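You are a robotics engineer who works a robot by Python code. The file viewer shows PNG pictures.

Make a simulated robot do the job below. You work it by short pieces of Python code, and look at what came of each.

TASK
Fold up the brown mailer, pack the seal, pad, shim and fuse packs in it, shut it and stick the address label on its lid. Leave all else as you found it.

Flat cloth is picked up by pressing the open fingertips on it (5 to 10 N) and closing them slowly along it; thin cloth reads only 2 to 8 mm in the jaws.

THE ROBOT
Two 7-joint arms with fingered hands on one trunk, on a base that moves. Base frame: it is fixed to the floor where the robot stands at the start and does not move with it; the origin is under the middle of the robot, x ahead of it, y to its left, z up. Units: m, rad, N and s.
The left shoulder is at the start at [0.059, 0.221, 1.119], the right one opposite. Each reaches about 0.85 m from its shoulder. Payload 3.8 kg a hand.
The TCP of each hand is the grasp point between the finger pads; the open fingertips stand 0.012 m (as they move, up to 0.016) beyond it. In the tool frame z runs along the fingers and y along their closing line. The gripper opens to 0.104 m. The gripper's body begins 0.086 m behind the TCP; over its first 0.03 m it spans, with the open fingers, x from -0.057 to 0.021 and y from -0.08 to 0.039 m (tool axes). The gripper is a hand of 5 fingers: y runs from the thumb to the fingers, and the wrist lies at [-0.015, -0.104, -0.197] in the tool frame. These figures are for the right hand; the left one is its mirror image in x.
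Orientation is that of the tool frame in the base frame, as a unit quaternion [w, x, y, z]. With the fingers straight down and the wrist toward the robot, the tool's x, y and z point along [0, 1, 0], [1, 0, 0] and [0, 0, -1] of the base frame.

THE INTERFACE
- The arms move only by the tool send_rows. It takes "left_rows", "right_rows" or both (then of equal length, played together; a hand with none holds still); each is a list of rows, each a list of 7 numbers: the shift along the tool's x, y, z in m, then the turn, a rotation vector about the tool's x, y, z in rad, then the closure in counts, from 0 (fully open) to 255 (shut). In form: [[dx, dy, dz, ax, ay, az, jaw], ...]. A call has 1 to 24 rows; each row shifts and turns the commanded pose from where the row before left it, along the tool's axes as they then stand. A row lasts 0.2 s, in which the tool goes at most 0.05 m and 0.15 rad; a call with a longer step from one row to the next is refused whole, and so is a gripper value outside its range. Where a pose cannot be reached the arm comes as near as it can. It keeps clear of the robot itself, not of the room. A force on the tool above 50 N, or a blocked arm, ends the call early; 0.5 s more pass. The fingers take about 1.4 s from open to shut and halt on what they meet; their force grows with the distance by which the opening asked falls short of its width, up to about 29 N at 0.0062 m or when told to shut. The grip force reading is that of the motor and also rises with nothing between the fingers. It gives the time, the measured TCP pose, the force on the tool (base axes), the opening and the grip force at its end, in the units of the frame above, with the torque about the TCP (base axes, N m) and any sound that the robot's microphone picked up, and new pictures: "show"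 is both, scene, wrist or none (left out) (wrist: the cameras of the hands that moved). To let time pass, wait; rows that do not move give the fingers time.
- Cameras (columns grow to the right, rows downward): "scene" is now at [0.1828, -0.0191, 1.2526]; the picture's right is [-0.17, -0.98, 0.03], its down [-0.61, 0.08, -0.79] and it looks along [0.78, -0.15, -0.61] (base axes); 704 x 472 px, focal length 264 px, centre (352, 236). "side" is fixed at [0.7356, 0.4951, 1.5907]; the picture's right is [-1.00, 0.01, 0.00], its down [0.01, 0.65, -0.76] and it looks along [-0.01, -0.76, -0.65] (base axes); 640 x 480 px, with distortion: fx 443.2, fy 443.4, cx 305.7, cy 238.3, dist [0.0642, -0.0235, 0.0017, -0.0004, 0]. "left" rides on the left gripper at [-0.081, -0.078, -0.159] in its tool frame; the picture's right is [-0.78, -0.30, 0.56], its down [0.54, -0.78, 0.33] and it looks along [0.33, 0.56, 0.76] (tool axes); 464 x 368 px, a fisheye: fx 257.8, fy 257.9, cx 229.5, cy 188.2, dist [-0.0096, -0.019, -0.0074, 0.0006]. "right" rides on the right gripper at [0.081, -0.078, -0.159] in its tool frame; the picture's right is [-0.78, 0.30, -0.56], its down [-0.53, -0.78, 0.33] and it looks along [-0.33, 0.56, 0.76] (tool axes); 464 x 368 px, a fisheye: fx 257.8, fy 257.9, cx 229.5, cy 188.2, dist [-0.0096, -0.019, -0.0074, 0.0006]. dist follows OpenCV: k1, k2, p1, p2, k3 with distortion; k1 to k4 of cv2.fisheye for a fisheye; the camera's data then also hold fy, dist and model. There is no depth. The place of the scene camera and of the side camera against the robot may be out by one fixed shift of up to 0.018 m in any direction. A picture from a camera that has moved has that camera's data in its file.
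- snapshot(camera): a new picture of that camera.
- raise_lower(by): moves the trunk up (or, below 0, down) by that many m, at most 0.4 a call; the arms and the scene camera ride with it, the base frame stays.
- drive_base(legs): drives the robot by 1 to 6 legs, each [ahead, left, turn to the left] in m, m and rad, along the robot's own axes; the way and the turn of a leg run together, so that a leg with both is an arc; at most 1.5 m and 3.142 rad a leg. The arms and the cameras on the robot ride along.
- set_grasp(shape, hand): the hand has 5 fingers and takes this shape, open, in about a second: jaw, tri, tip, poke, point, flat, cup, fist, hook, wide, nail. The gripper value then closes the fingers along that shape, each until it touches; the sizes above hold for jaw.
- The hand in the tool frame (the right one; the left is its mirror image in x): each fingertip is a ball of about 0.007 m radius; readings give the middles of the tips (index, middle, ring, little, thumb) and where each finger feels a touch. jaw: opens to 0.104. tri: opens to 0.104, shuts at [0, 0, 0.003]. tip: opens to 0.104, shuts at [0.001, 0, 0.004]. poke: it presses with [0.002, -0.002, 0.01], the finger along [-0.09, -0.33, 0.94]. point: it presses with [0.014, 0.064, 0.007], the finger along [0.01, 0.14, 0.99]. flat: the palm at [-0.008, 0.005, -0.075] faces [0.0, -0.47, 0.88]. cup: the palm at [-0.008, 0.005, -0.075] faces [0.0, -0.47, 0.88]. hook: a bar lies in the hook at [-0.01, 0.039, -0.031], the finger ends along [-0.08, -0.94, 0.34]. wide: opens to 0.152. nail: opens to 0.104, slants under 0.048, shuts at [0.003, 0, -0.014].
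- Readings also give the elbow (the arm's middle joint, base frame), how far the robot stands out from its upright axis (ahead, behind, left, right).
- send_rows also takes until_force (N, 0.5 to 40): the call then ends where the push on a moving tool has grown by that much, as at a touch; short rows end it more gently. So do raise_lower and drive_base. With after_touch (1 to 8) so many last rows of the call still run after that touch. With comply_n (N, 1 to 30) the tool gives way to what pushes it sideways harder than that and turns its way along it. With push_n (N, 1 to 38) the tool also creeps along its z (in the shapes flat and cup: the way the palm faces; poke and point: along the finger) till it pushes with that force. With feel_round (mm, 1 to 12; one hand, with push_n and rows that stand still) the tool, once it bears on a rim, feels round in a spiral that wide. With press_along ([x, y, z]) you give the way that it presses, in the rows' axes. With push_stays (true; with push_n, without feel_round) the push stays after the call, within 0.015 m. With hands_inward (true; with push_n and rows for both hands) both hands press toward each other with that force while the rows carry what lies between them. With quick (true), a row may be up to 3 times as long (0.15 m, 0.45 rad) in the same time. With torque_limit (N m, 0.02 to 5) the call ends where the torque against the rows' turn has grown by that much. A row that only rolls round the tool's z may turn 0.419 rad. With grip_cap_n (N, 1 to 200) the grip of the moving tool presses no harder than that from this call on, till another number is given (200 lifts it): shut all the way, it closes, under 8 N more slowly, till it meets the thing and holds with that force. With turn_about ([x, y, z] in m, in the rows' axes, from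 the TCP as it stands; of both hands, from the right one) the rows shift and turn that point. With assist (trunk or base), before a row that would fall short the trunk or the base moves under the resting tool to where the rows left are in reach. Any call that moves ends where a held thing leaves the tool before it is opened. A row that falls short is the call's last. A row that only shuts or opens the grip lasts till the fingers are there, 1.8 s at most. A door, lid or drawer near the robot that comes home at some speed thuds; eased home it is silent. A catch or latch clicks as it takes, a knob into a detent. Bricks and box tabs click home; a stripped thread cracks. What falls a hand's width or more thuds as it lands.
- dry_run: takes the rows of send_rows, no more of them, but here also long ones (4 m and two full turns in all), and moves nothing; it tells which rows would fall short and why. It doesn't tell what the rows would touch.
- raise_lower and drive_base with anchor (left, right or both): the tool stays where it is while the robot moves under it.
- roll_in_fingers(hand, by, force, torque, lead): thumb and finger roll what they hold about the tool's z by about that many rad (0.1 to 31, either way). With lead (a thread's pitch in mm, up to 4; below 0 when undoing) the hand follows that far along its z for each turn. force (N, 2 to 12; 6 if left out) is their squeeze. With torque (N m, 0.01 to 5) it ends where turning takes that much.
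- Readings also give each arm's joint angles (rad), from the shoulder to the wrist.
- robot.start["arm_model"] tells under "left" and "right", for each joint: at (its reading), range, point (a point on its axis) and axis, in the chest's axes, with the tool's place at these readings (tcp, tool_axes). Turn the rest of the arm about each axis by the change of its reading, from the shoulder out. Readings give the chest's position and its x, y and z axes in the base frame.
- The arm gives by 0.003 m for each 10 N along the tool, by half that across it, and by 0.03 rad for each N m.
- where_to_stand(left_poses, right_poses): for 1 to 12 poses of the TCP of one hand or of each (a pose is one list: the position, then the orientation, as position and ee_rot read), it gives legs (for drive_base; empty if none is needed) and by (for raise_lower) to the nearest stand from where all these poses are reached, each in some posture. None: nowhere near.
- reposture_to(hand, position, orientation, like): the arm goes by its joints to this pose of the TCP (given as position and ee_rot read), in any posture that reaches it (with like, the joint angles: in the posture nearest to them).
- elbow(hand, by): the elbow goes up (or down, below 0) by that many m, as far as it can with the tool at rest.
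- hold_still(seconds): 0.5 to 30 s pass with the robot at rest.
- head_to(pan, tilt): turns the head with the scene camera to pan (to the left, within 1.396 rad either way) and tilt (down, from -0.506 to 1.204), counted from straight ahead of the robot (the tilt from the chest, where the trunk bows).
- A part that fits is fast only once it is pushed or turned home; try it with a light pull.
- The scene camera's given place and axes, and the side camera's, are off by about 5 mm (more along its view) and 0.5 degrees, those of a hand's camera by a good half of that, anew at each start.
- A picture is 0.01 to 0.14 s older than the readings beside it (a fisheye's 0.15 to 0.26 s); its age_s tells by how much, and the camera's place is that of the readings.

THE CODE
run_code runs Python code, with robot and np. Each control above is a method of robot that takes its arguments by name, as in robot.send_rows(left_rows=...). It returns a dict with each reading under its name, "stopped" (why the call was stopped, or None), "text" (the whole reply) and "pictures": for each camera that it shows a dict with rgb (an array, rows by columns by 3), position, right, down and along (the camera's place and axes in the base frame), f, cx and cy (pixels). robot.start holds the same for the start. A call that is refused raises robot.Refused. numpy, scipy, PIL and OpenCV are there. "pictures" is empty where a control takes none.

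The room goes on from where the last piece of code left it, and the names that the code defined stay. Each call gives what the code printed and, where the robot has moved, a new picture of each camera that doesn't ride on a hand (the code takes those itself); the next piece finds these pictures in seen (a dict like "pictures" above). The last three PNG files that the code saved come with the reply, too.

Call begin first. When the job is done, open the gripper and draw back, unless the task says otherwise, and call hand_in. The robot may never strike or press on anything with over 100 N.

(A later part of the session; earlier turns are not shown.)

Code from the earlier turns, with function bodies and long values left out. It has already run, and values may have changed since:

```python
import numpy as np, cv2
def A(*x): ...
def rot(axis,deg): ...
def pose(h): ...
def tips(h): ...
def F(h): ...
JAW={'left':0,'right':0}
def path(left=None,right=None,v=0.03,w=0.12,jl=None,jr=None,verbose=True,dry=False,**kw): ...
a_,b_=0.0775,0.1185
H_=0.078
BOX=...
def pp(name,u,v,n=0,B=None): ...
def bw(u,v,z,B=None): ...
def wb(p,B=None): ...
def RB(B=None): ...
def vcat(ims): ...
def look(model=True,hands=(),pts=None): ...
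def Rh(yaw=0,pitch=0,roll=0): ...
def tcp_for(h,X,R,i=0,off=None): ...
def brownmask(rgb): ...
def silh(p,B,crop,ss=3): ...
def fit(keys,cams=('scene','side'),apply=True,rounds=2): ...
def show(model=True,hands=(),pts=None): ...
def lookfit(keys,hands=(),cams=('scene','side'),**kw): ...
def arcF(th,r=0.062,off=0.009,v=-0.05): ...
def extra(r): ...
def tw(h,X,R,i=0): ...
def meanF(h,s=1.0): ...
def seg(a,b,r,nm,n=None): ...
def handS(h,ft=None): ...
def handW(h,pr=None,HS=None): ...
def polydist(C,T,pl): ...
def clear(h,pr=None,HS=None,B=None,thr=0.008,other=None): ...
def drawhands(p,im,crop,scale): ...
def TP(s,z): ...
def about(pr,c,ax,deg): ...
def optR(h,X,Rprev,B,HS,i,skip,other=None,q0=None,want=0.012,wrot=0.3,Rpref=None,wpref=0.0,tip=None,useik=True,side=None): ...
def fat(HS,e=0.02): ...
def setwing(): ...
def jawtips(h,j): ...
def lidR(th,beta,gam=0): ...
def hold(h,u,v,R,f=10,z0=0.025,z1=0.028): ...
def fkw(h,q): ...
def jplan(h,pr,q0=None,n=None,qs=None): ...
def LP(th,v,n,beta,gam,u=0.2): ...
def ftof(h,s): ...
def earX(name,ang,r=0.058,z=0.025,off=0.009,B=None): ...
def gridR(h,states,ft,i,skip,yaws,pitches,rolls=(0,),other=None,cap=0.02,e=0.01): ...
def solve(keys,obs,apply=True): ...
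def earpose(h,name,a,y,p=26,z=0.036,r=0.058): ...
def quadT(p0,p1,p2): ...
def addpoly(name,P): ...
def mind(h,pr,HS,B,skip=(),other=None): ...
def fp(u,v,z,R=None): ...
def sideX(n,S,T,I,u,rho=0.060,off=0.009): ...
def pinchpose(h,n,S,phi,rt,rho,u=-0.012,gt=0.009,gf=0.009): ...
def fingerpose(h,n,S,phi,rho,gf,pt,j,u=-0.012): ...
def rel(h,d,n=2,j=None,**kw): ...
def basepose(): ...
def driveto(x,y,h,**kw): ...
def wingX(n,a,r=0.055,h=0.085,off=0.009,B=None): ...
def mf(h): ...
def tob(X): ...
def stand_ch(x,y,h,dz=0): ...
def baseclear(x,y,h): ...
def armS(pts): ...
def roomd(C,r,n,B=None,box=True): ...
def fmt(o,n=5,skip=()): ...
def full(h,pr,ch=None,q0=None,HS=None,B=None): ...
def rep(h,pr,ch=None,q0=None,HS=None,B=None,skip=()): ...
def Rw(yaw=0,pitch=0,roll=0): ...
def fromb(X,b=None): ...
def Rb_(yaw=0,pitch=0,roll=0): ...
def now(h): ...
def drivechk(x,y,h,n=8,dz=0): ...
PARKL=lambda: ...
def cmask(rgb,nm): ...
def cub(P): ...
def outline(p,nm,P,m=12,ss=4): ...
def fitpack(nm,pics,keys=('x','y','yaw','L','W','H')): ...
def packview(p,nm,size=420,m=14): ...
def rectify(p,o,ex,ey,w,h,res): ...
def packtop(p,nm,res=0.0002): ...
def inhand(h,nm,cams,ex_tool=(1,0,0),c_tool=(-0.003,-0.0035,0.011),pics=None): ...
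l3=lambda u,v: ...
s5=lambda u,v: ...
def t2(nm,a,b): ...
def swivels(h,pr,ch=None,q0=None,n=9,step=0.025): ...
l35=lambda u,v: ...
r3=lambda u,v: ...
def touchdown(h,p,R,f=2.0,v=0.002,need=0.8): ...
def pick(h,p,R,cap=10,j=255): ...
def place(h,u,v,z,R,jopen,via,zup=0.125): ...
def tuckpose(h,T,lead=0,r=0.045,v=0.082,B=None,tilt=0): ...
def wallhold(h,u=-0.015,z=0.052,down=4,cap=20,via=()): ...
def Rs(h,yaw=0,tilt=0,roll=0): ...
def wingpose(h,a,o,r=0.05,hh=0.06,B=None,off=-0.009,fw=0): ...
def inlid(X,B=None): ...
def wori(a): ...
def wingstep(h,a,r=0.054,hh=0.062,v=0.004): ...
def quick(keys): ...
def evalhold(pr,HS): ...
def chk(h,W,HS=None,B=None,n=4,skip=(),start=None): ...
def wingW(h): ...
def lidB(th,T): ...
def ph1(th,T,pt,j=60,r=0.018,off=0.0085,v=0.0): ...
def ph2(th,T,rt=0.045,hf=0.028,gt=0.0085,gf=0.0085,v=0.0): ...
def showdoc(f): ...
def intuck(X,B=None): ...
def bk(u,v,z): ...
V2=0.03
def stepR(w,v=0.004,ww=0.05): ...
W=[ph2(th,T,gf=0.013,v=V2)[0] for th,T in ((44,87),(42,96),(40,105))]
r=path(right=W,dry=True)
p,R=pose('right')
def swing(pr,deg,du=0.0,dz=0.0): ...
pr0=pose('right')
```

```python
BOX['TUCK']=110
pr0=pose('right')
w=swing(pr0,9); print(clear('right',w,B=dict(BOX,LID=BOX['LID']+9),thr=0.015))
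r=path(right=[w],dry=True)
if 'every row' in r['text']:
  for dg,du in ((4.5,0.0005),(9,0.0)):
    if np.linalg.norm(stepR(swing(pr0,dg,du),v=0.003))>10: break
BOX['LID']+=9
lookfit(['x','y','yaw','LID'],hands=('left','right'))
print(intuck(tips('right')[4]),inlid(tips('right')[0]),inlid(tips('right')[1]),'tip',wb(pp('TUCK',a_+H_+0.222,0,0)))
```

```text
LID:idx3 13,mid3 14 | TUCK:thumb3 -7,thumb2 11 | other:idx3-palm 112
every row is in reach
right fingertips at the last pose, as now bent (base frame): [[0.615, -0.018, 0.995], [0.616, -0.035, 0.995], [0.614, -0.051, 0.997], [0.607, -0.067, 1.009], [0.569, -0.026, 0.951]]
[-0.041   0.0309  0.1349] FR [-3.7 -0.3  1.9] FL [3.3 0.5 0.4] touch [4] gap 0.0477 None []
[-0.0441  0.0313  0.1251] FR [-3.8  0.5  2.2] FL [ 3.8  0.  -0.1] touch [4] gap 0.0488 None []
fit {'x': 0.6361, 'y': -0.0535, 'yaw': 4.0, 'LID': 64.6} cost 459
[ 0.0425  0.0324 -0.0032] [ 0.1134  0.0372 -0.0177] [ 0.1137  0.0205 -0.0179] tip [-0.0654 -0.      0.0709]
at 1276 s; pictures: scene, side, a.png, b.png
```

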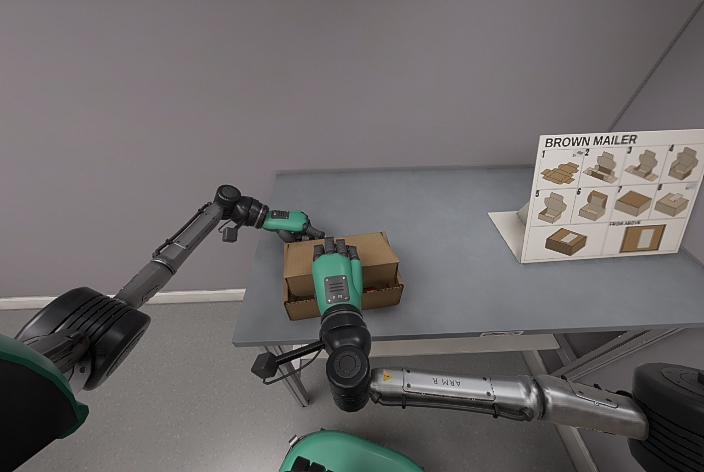

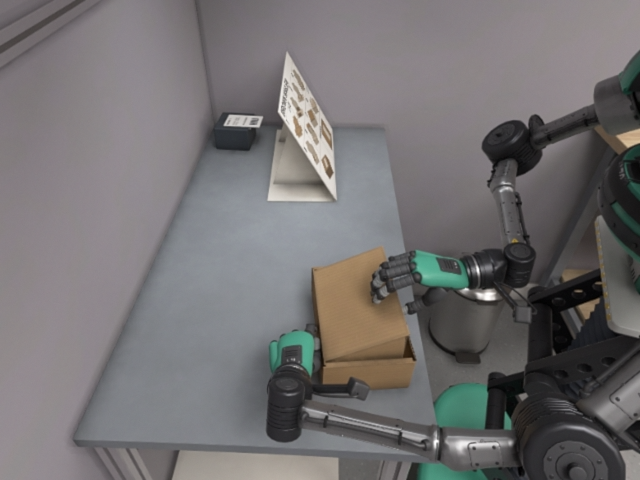

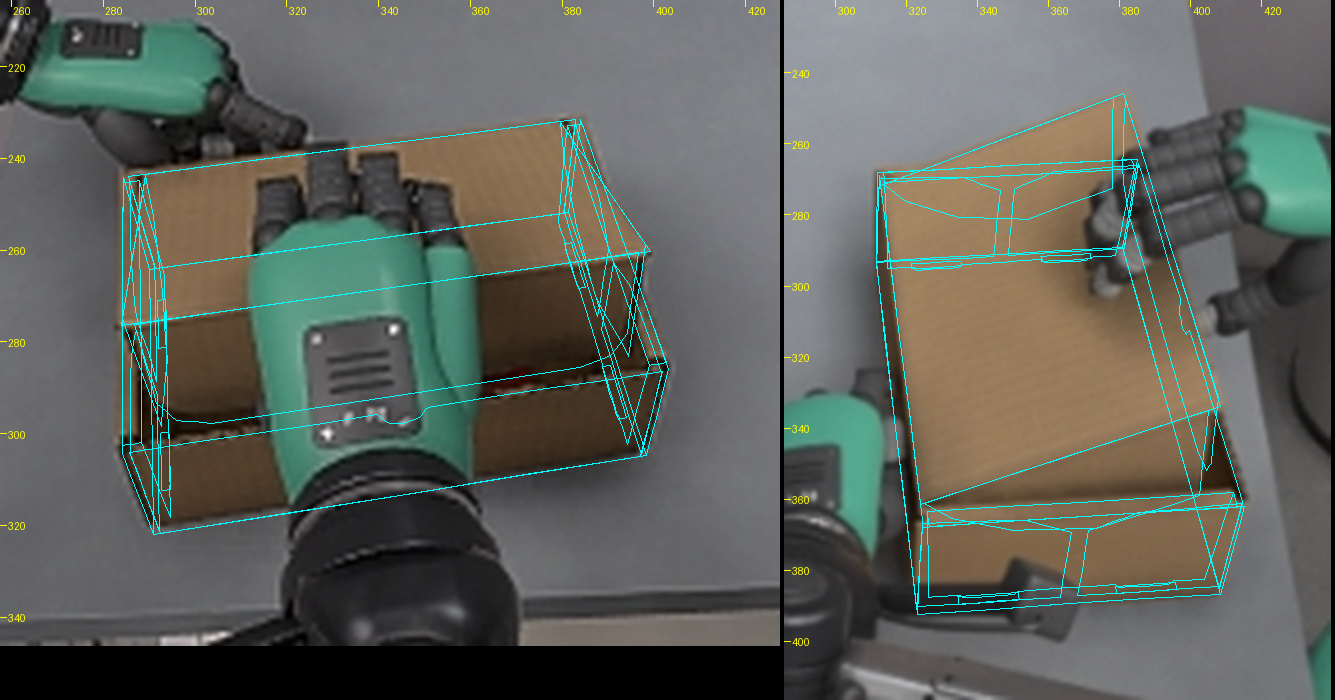

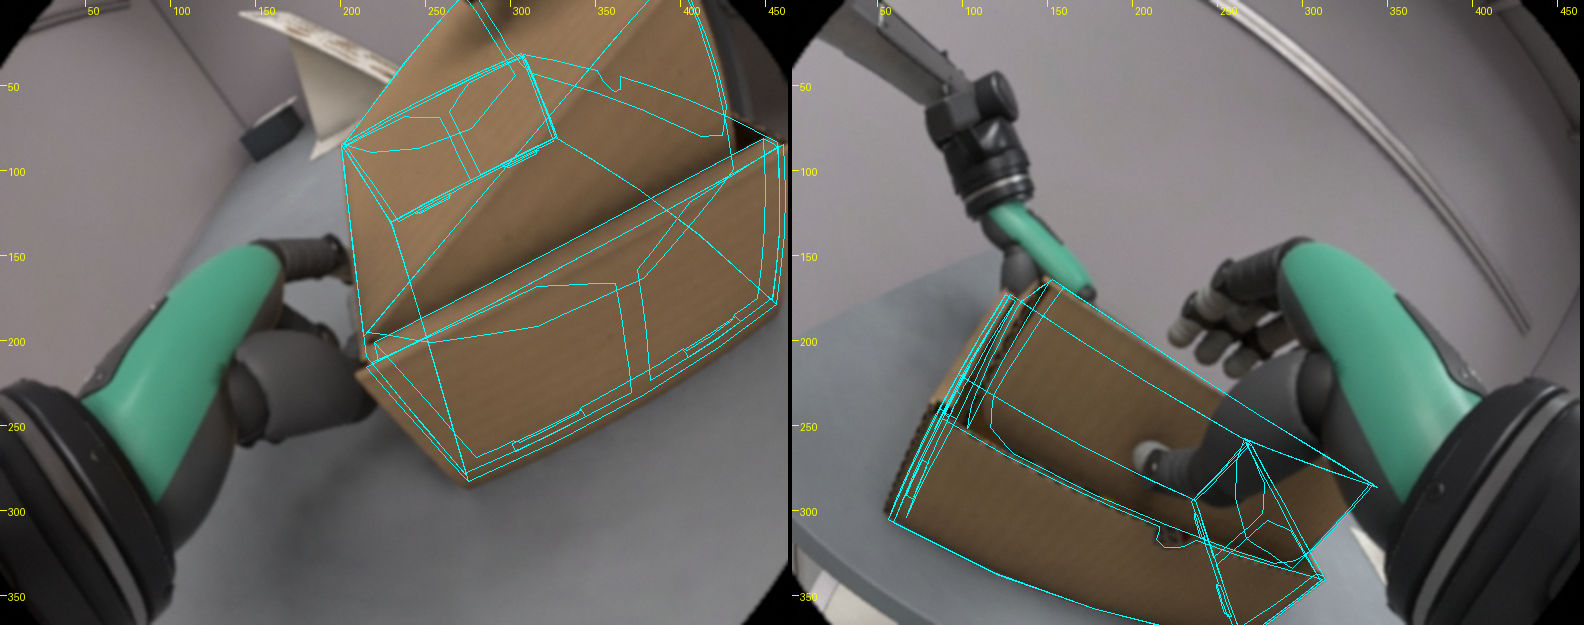

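```python
pr0=pose('right'); R=pr0[1]
print('pitch',np.degrees(np.arctan2((RB().T@R[:,2])[0],-(RB().T@R[:,2])[2])),'jaw',JAW['right'],'thumb',wb(tips('right')[4]))
w=swing(pr0,2.0); j1=JAW['right']+30
w=(w[0]-w[1][:,1]*0.0062,w[1],j1)
print(clear('right',w[:2],HS=handS('right',jawtips('right',j1)),B=dict(BOX,LID=BOX['LID']+2),thr=0.015))
stepR(w,v=0.002)
BOX['LID']+=2
lookfit(['x','y','yaw','LID'],hands=('left','right'))
print(intuck(tips('right')[4]),inlid(tips('right')[0]),inlid(tips('right')[1]),'tip',wb(pp('TUCK',a_+H_+0.222,0,0)),'thumb',wb(tips('right')[4]))
```

```text
pitch 43.63723126653201 jaw 137 thumb [-0.066   0.0324  0.1006]
F:thumb3 10,thumb2 12 | LID:idx3 -3,mid3 -3,ring3 -1 | TUCK:thumb3 -7,lit3 11,thumb2 13 | other:idx3-palm 118
[-0.0487  0.0323  0.118 ] FR [-1.5 -0.2  1.1] FL [2.4 0.5 0.3] touch [0, 1, 2, 4] gap 0.0353 None []
fit {'x': 0.6356, 'y': -0.0535, 'yaw': 4.0, 'LID': 65.5} cost 415
[ 0.0428  0.0327 -0.0002] [ 0.1169  0.0382 -0.0062] [ 0.1181  0.0212 -0.0066] tip [-0.0652 -0.      0.0687] thumb [-0.0634  0.0327  0.0978]
at 1278 s; pictures: scene, side, a.png, b.png
```

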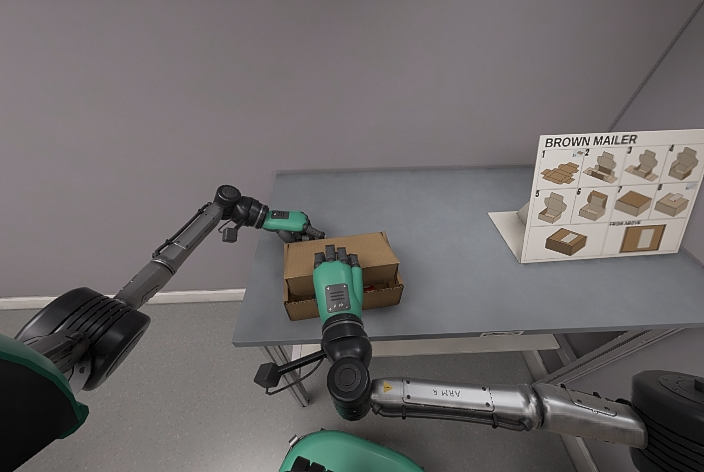

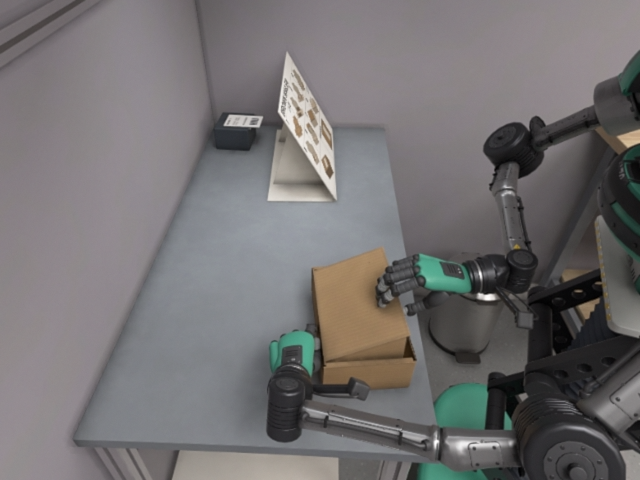

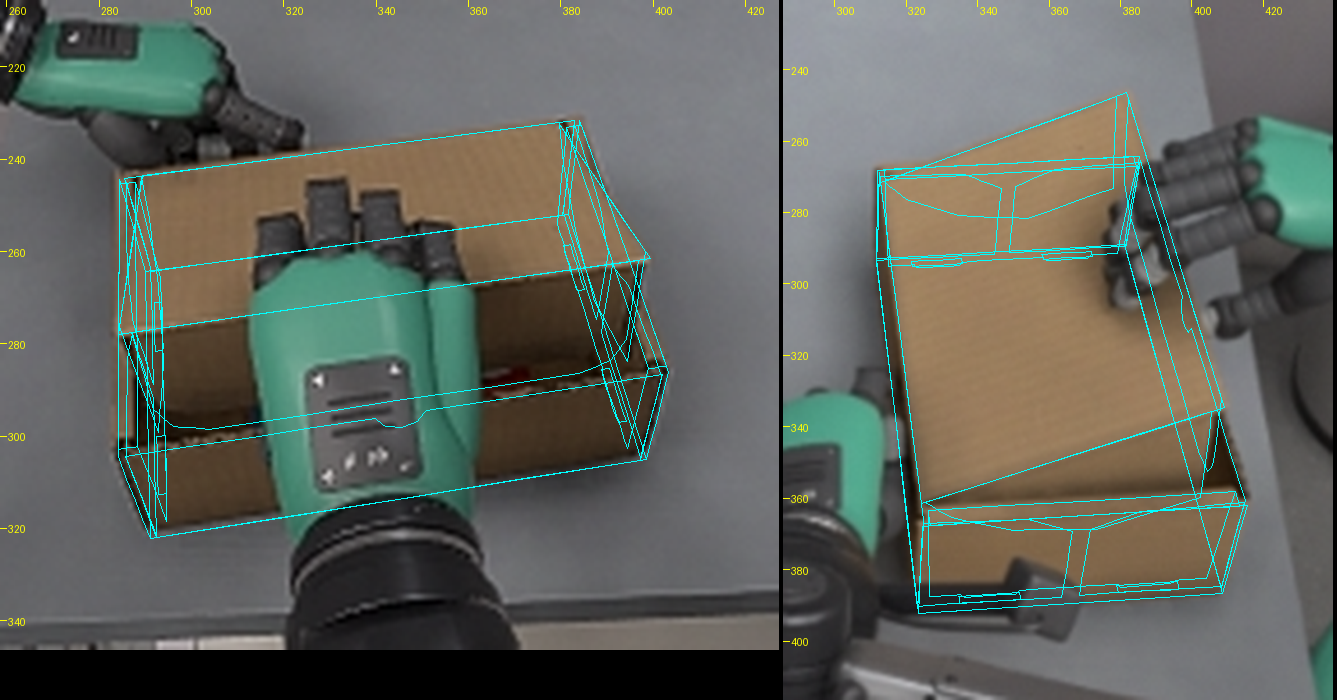

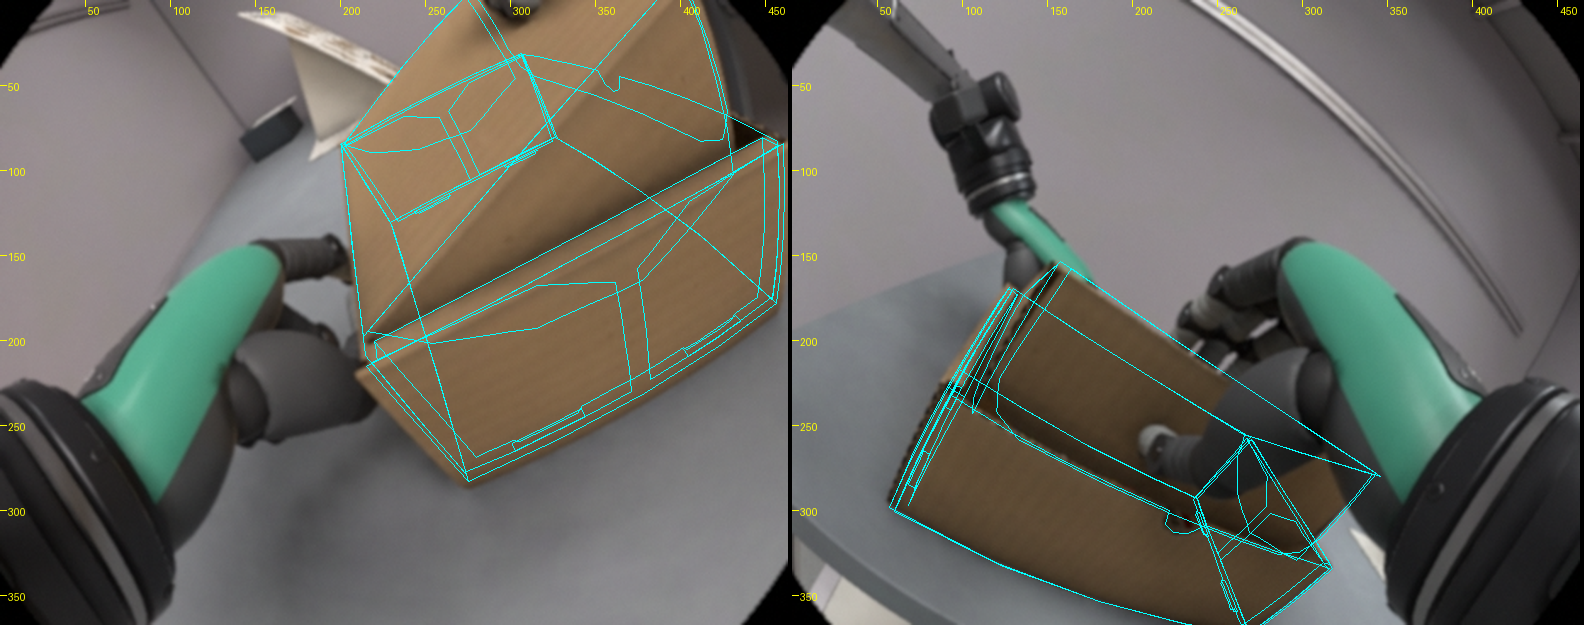

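```python
def lidpress(th,pt,j,h=0.118,v=0.021,n=-0.0068):
    B=lidB(th,100); R=Rh(0,pt); ftj=jawtips('right',j); X=pp('LID',a_+H_+h,v,n,B); return (X-R@ftj[1],R,j),B,handS('right',ftj)
th_now=180-BOX['B']-BOX['LID']; print(th_now,JAW['right'], wb(lidpress(th_now,45.6,JAW['right'])[0][0]), wb(pose('right')[0]))
S=[lidpress(*x) for x in ((22.5,42,167),(21.5,34,167),(21,26,140),(20,20,100))]
for s in S: print(clear('right',s[0][:2],s[2],s[1],thr=0.01), wb(s[0][0]+s[0][1]@jawtips('right',s[0][2])[4]))
r=path(right=[s[0] for s in S],dry=True)
if 'every row' in r['text']:
    for s in S:
        if np.linalg.norm(stepR(s[0],v=0.003,ww=0.04))>10: break
BOX['LID']=180-BOX['B']-20; BOX['TUCK']=102
lookfit(['x','y','yaw','LID'],hands=('left','right'))
print(inlid(tips('right')[0]),inlid(tips('right')[1]),'thumb',wb(tips('right')[4]))
```

```text
24.0 167 [-0.0484  0.0319  0.1183] [-0.0482  0.0322  0.118 ]
LID:idx3 -3,mid3 -3,ring3 -1 | TUCK:thumb3 -7,thumb2 8 | other:idx3-palm 118 [-0.0682  0.032   0.0978]
LID:idx3 -3,mid3 -3,ring3 0 | TUCK:thumb3 -6 | other:idx2-palm 116 [-0.0734  0.032   0.1016]
LID:idx3 -3,mid3 -3,ring3 0 | TUCK:thumb3 8 | other:idx2-palm 114 [-0.0871  0.032   0.1022]
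LID:idx3 -3,mid3 -3,ring3 0 | other:idx2-palm 115 [-0.1057  0.0319  0.1008]
every row is in reach
right fingertips at the last pose, as now bent (base frame): [[0.588, -0.02, 0.972], [0.59, -0.037, 0.972], [0.587, -0.053, 0.975], [0.583, -0.068, 0.986], [0.542, -0.029, 0.956]]
[-0.0514  0.0306  0.1178] FR [-1.3 -0.2  1.5] FL [2.1 0.5 0.7] touch [0, 1, 2, 4] gap 0.0352 None []
[-0.0513  0.0304  0.118 ] FR [-0.9 -0.5  1.3] FL [1.6 0.3 0. ] touch [0, 1, 2, 4] gap 0.0345 None []
[-0.0615  0.0349  0.118 ] FR [ 0.1 -0.2  0.6] FL [ 0.1 -0.1 -0. ] touch [] gap 0.0467 None []
[-0.0687  0.0298  0.1155] FR [0.7 0.  0.4] FL [ 0.4 -0.1  0.1] touch [0, 1] gap 0.0657 None []
fit {'x': 0.6341, 'y': -0.0537, 'yaw': 4.3, 'LID': 68.7} cost 226
[ 0.1149  0.0359 -0.0049] [ 0.1142  0.0192 -0.0054] thumb [-0.1034  0.0303  0.0996]
at 1284 s; pictures: scene, side, a.png, b.png
```

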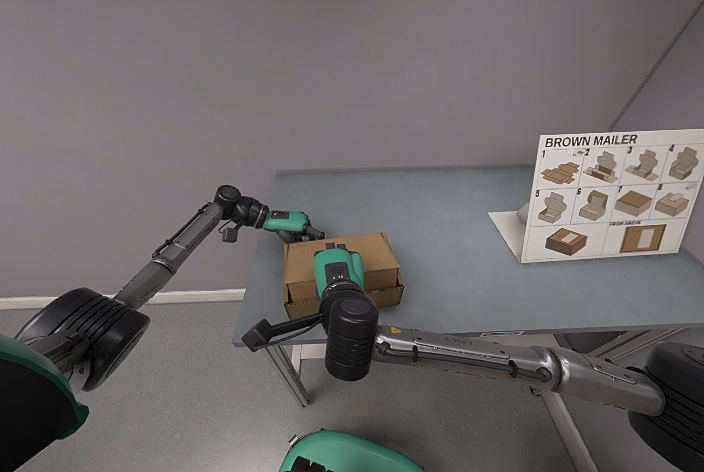

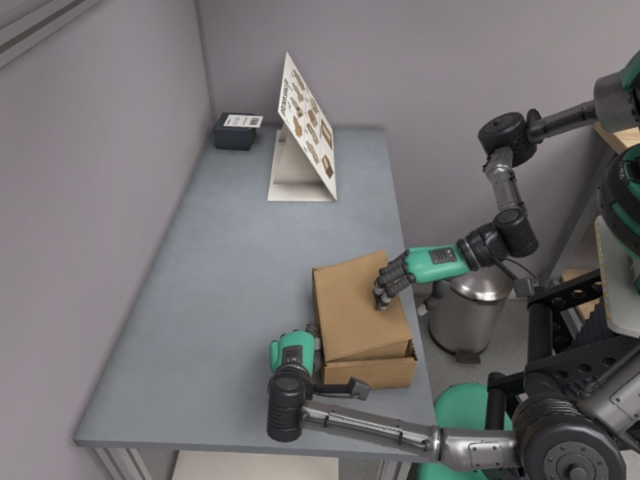

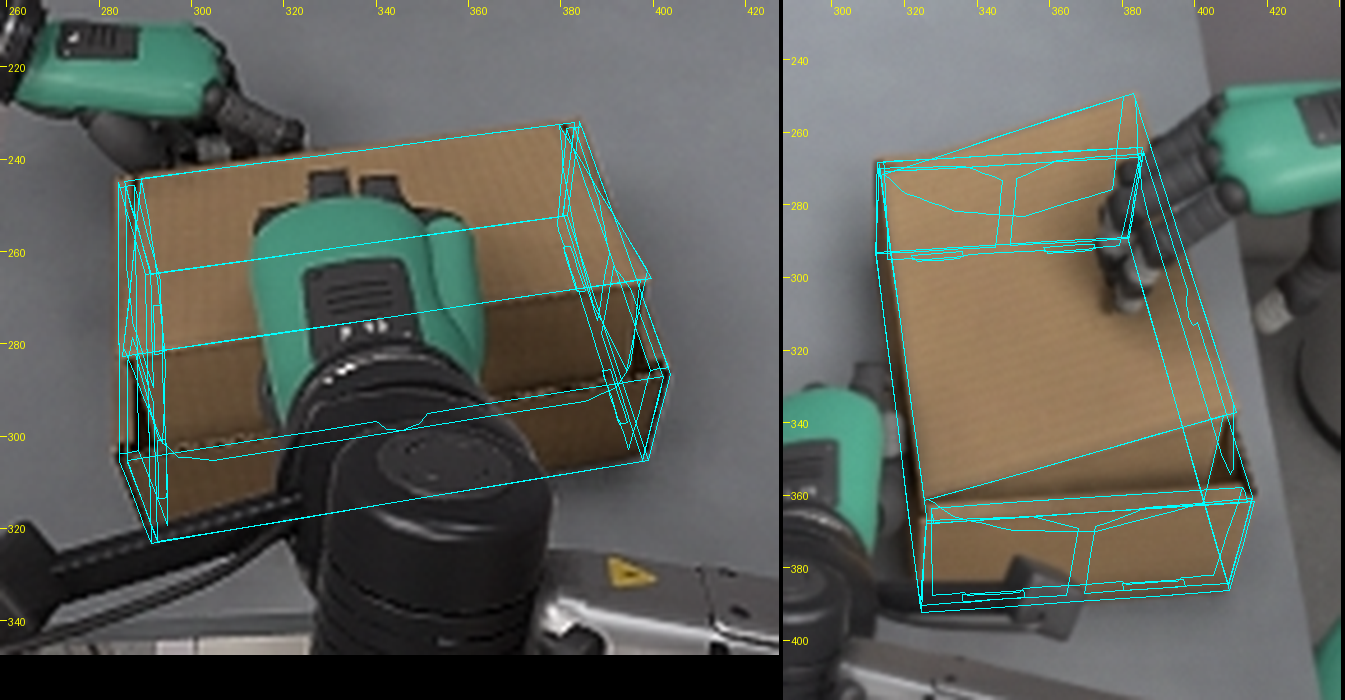

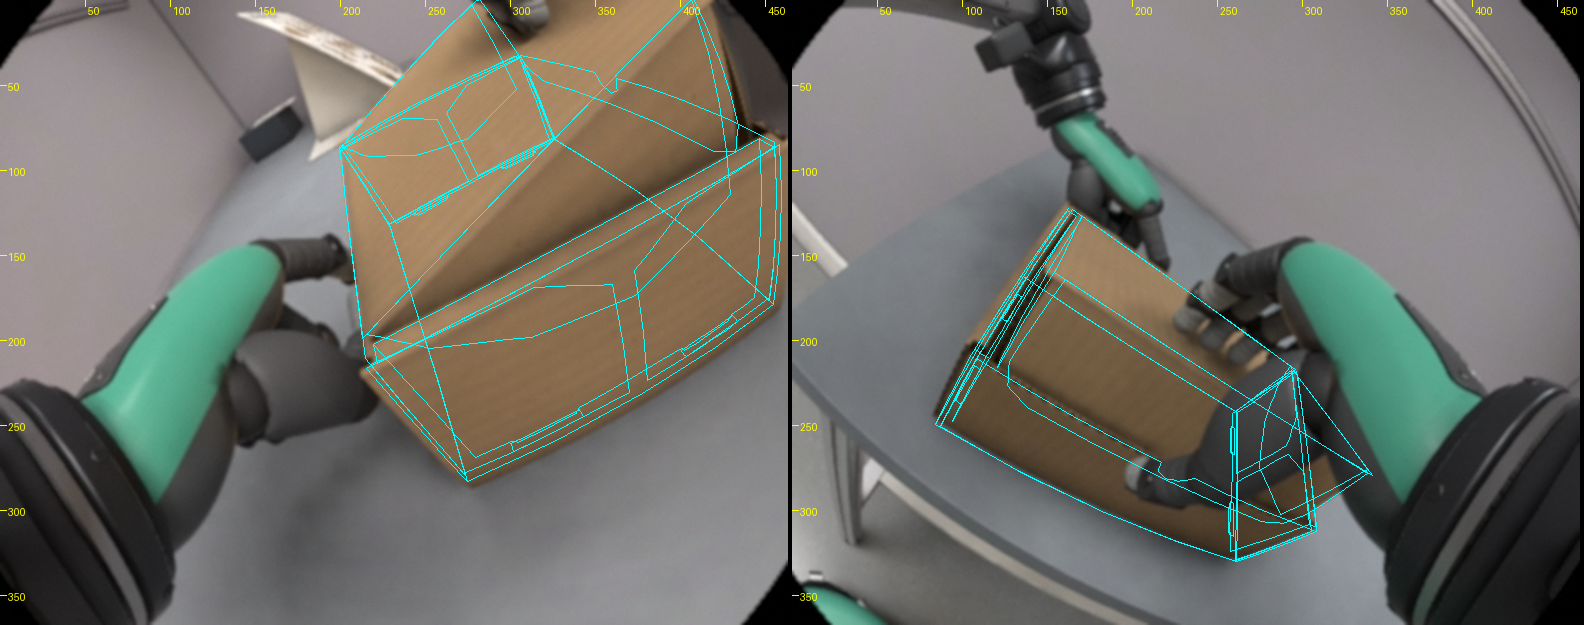

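```python
S=[lidpress(th,20,100,h=0.116) for th in (16,12,8,5,2.5,0.5)]
print(clear('right',S[-1][0][:2],S[-1][2],S[-1][1],thr=0.012))
r=path(right=[s[0] for s in S],dry=True)
if 'every row' in r['text']:
    for s in S:
        if np.linalg.norm(stepR(s[0],v=0.003,ww=0.04))>7: break
BOX['LID']=180-BOX['B']-2; BOX['TUCK']=90
lookfit(['x','y','yaw','LID'],hands=('left','right'))
print(wb(tips('right')[0]),wb(tips('right')[1]))
```

```text
LID:idx3 -3,mid3 -3,ring3 1 | other:mid2-idx1 112
every row is in reach
right fingertips at the last pose, as now bent (base frame): [[0.592, -0.018, 0.937], [0.594, -0.035, 0.938], [0.593, -0.051, 0.941], [0.592, -0.067, 0.953], [0.519, -0.03, 0.912]]
[-0.0714  0.0318  0.1083] FR [ 1.1 -0.1  1.4] FL [-0.1 -0.2 -0.1] touch [1] gap 0.0647 None []
[-0.0726  0.0318  0.0998] FR [-0.3  0.1  0.3] FL [ 0.4  0.1 -0.4] touch [1] gap 0.0644 None []
[-0.0743  0.031   0.0934] FR [0.5 0.2 1.8] FL [ 0.3 -0.3 -0.2] touch [1] gap 0.0647 None []
[-0.075   0.0326  0.0852] FR [0.1 0.1 1.2] FL [ 0.2  0.  -0. ] touch [1] gap 0.0643 None []
[-0.0772  0.0312  0.0805] FR [ 0.7 -0.   0.6] FL [ 0.   0.2 -0.2] touch [1] gap 0.0647 None []
[-0.0767  0.0326  0.0769] FR [ 0.3 -0.5  1.3] FL [ 0.2 -0.1 -0. ] touch [1] gap 0.065 None []
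fit {'x': 0.6344, 'y': -0.0537, 'yaw': 4.2, 'LID': 82.7} cost 234
[-0.0387  0.0379  0.0872] [-0.0395  0.0215  0.0862]
at 1293 s; pictures: scene, side, a.png, b.png
```

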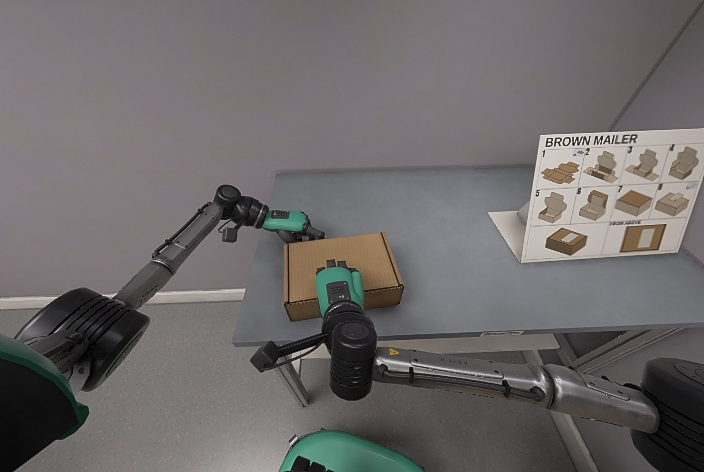

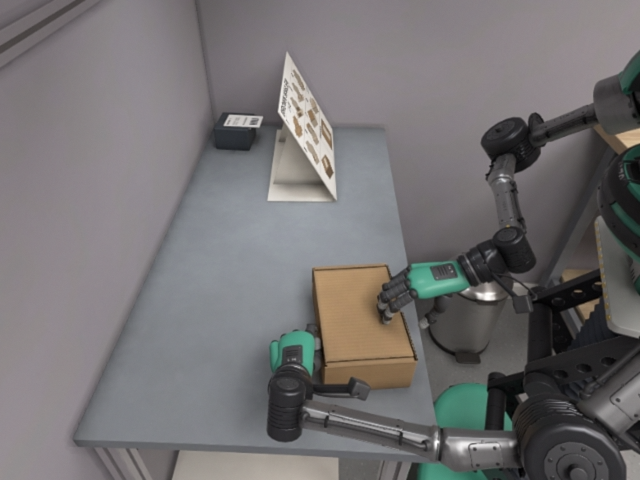

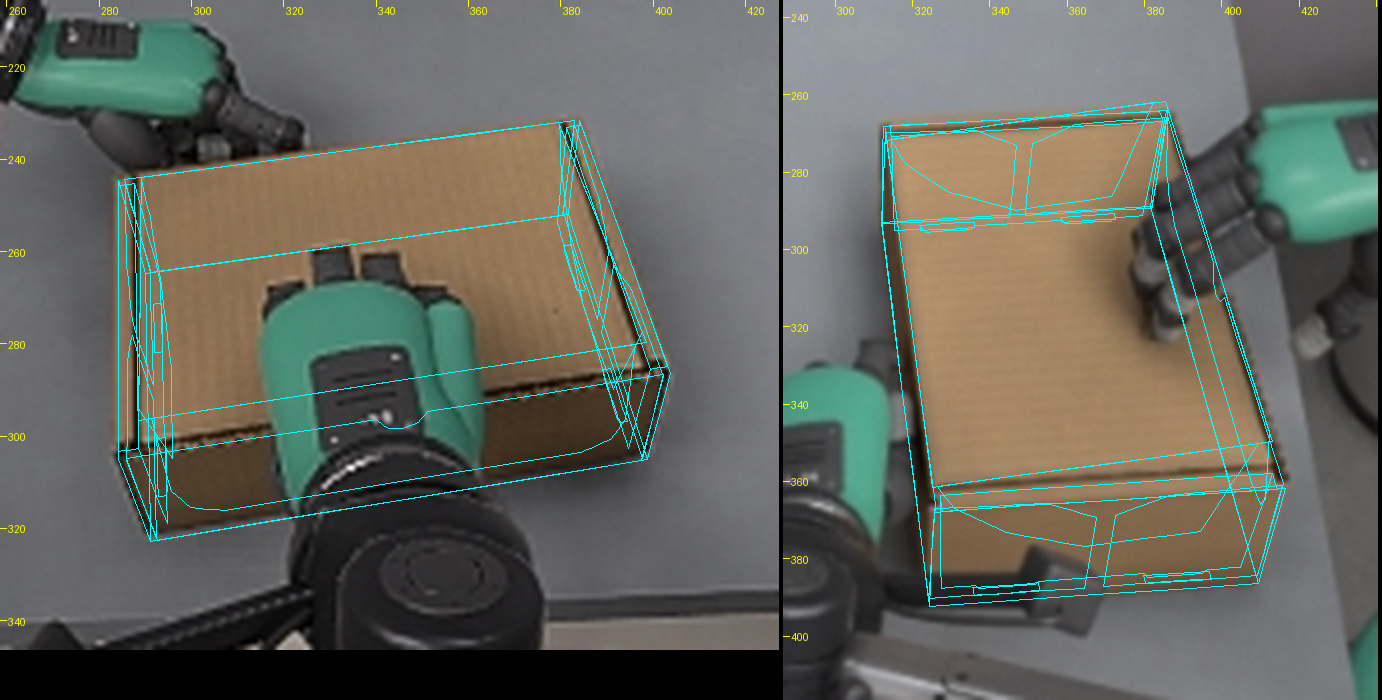

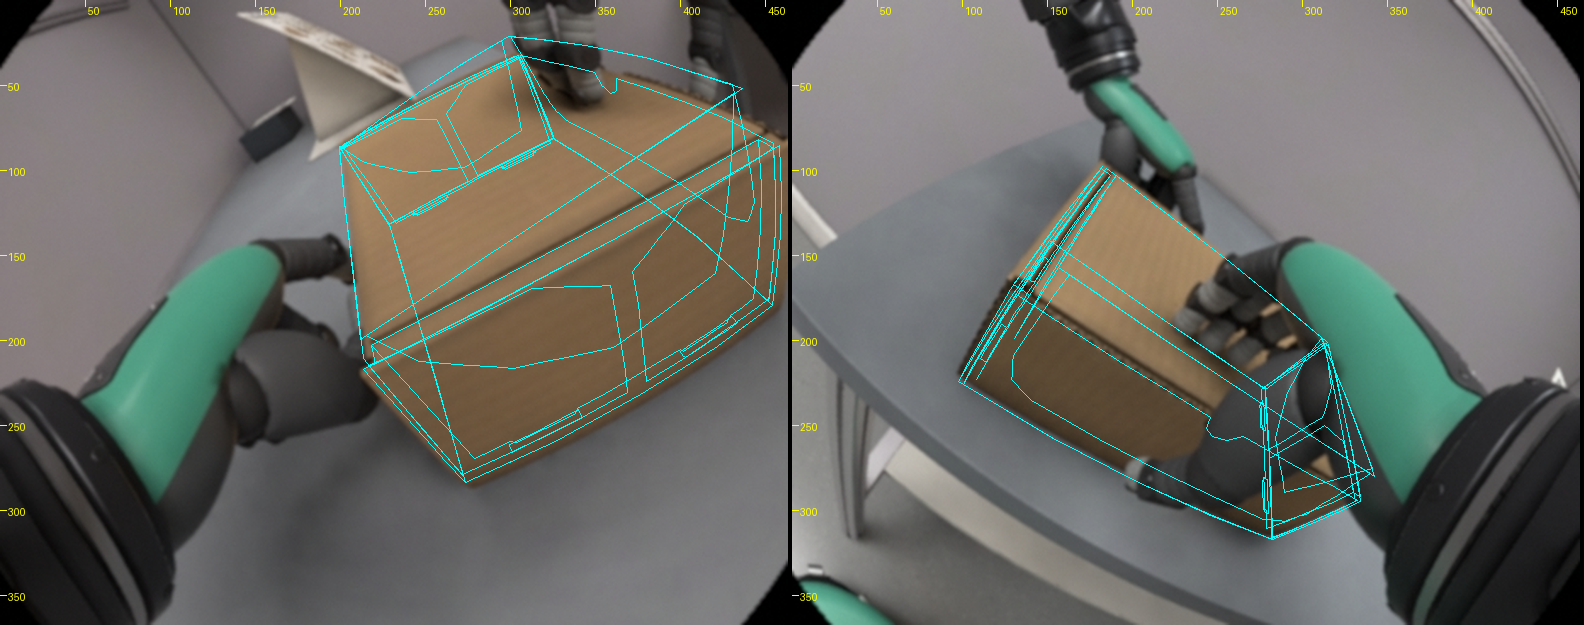

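```python
BOX['LID']=180-BOX['B']; 
for i in range(7):
    r=rel('right',(0,0,-0.0012)); 
    print([l for l in r['text'].split('\n') if 'heard' in l], wb(tips('right')[1]))
    if mf('right')[2]>5: break
look(model=False,hands=('left','right'))
```

```text
tcp [-0.0778  0.0345  0.0751] F [ 0.  -0.6  0.7] gap 0.0649 gf 0.0 None []
[] [-0.0403  0.0235  0.0844]
tcp [-0.0775  0.0346  0.0758] F [-0.1 -0.6  1.3] gap 0.0644 gf 0.1 None []
[] [-0.0399  0.0236  0.0851]
tcp [-0.0771  0.0342  0.0737] F [-0.6  0.4  4.1] gap 0.065 gf 0.0 None []
[] [-0.0396  0.0233  0.0832]
tcp [-0.0787  0.0341  0.0743] F [-0.2  0.6  4.9] gap 0.065 gf 0.1 None []
[] [-0.0412  0.0232  0.0837]
tcp [-0.0769  0.0351  0.0735] F [-0.6 -0.1  6.9] gap 0.0648 gf 0.0 None []
[] [-0.0395  0.0242  0.0832]
at 1299 s; pictures: scene, side, a.png, b.png
```

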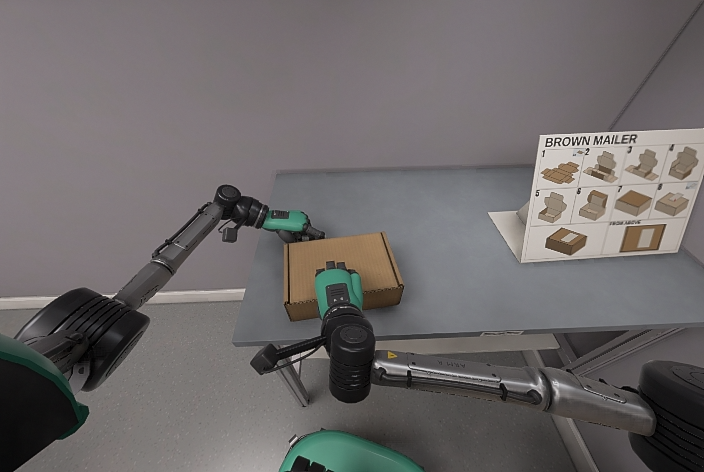

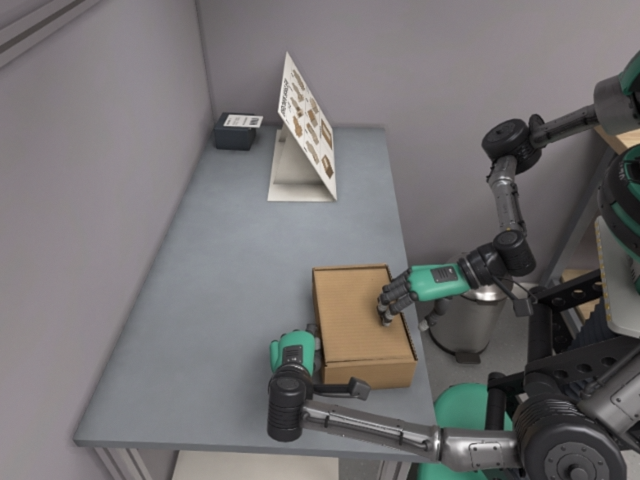

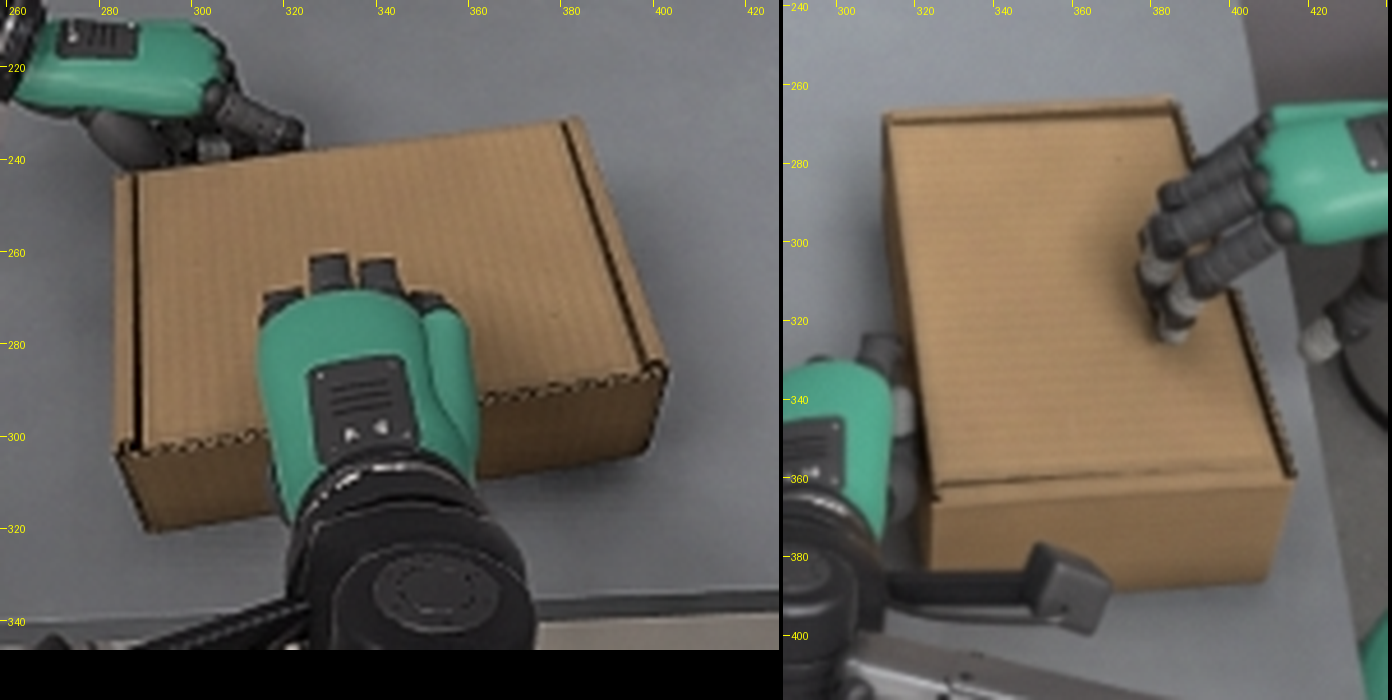

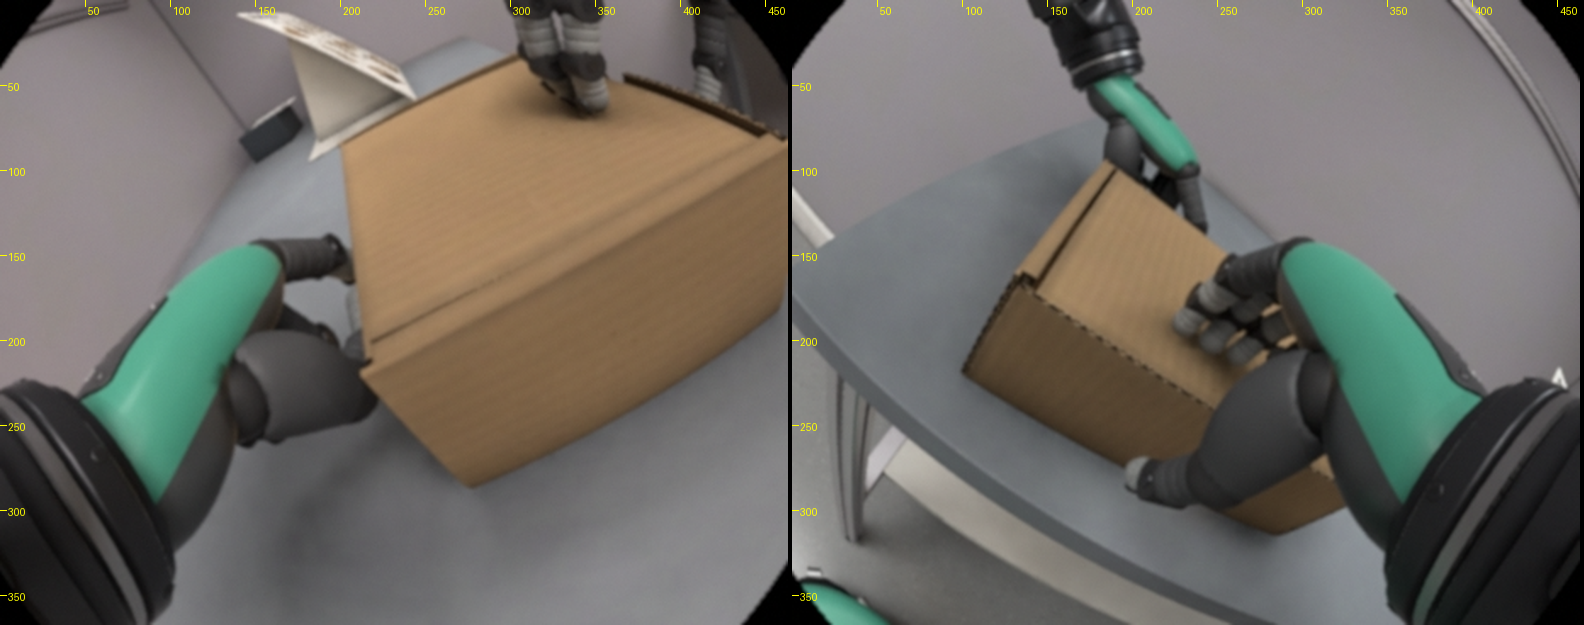

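```python
p,R=pose('right')
path(right=[(p+A(0,0,0.02),R)],v=0.004,verbose=False)
path(right=[(p+A(0,0,0.06),R),(bw(-0.06,-0.12,0.17),R)],v=0.02)
meanF('right',3.0)
look(model=False,hands=('left','right'))
```

```text
R [ 0.5839 -0.1777  1.0196] err [ 0.0006  0.0001 -0.0014] ang 0.1 F [0.2, -0.6, 0.3] gap 0.0648 gf 0.2
at 1307 s; pictures: scene, side, a.png, b.png
```

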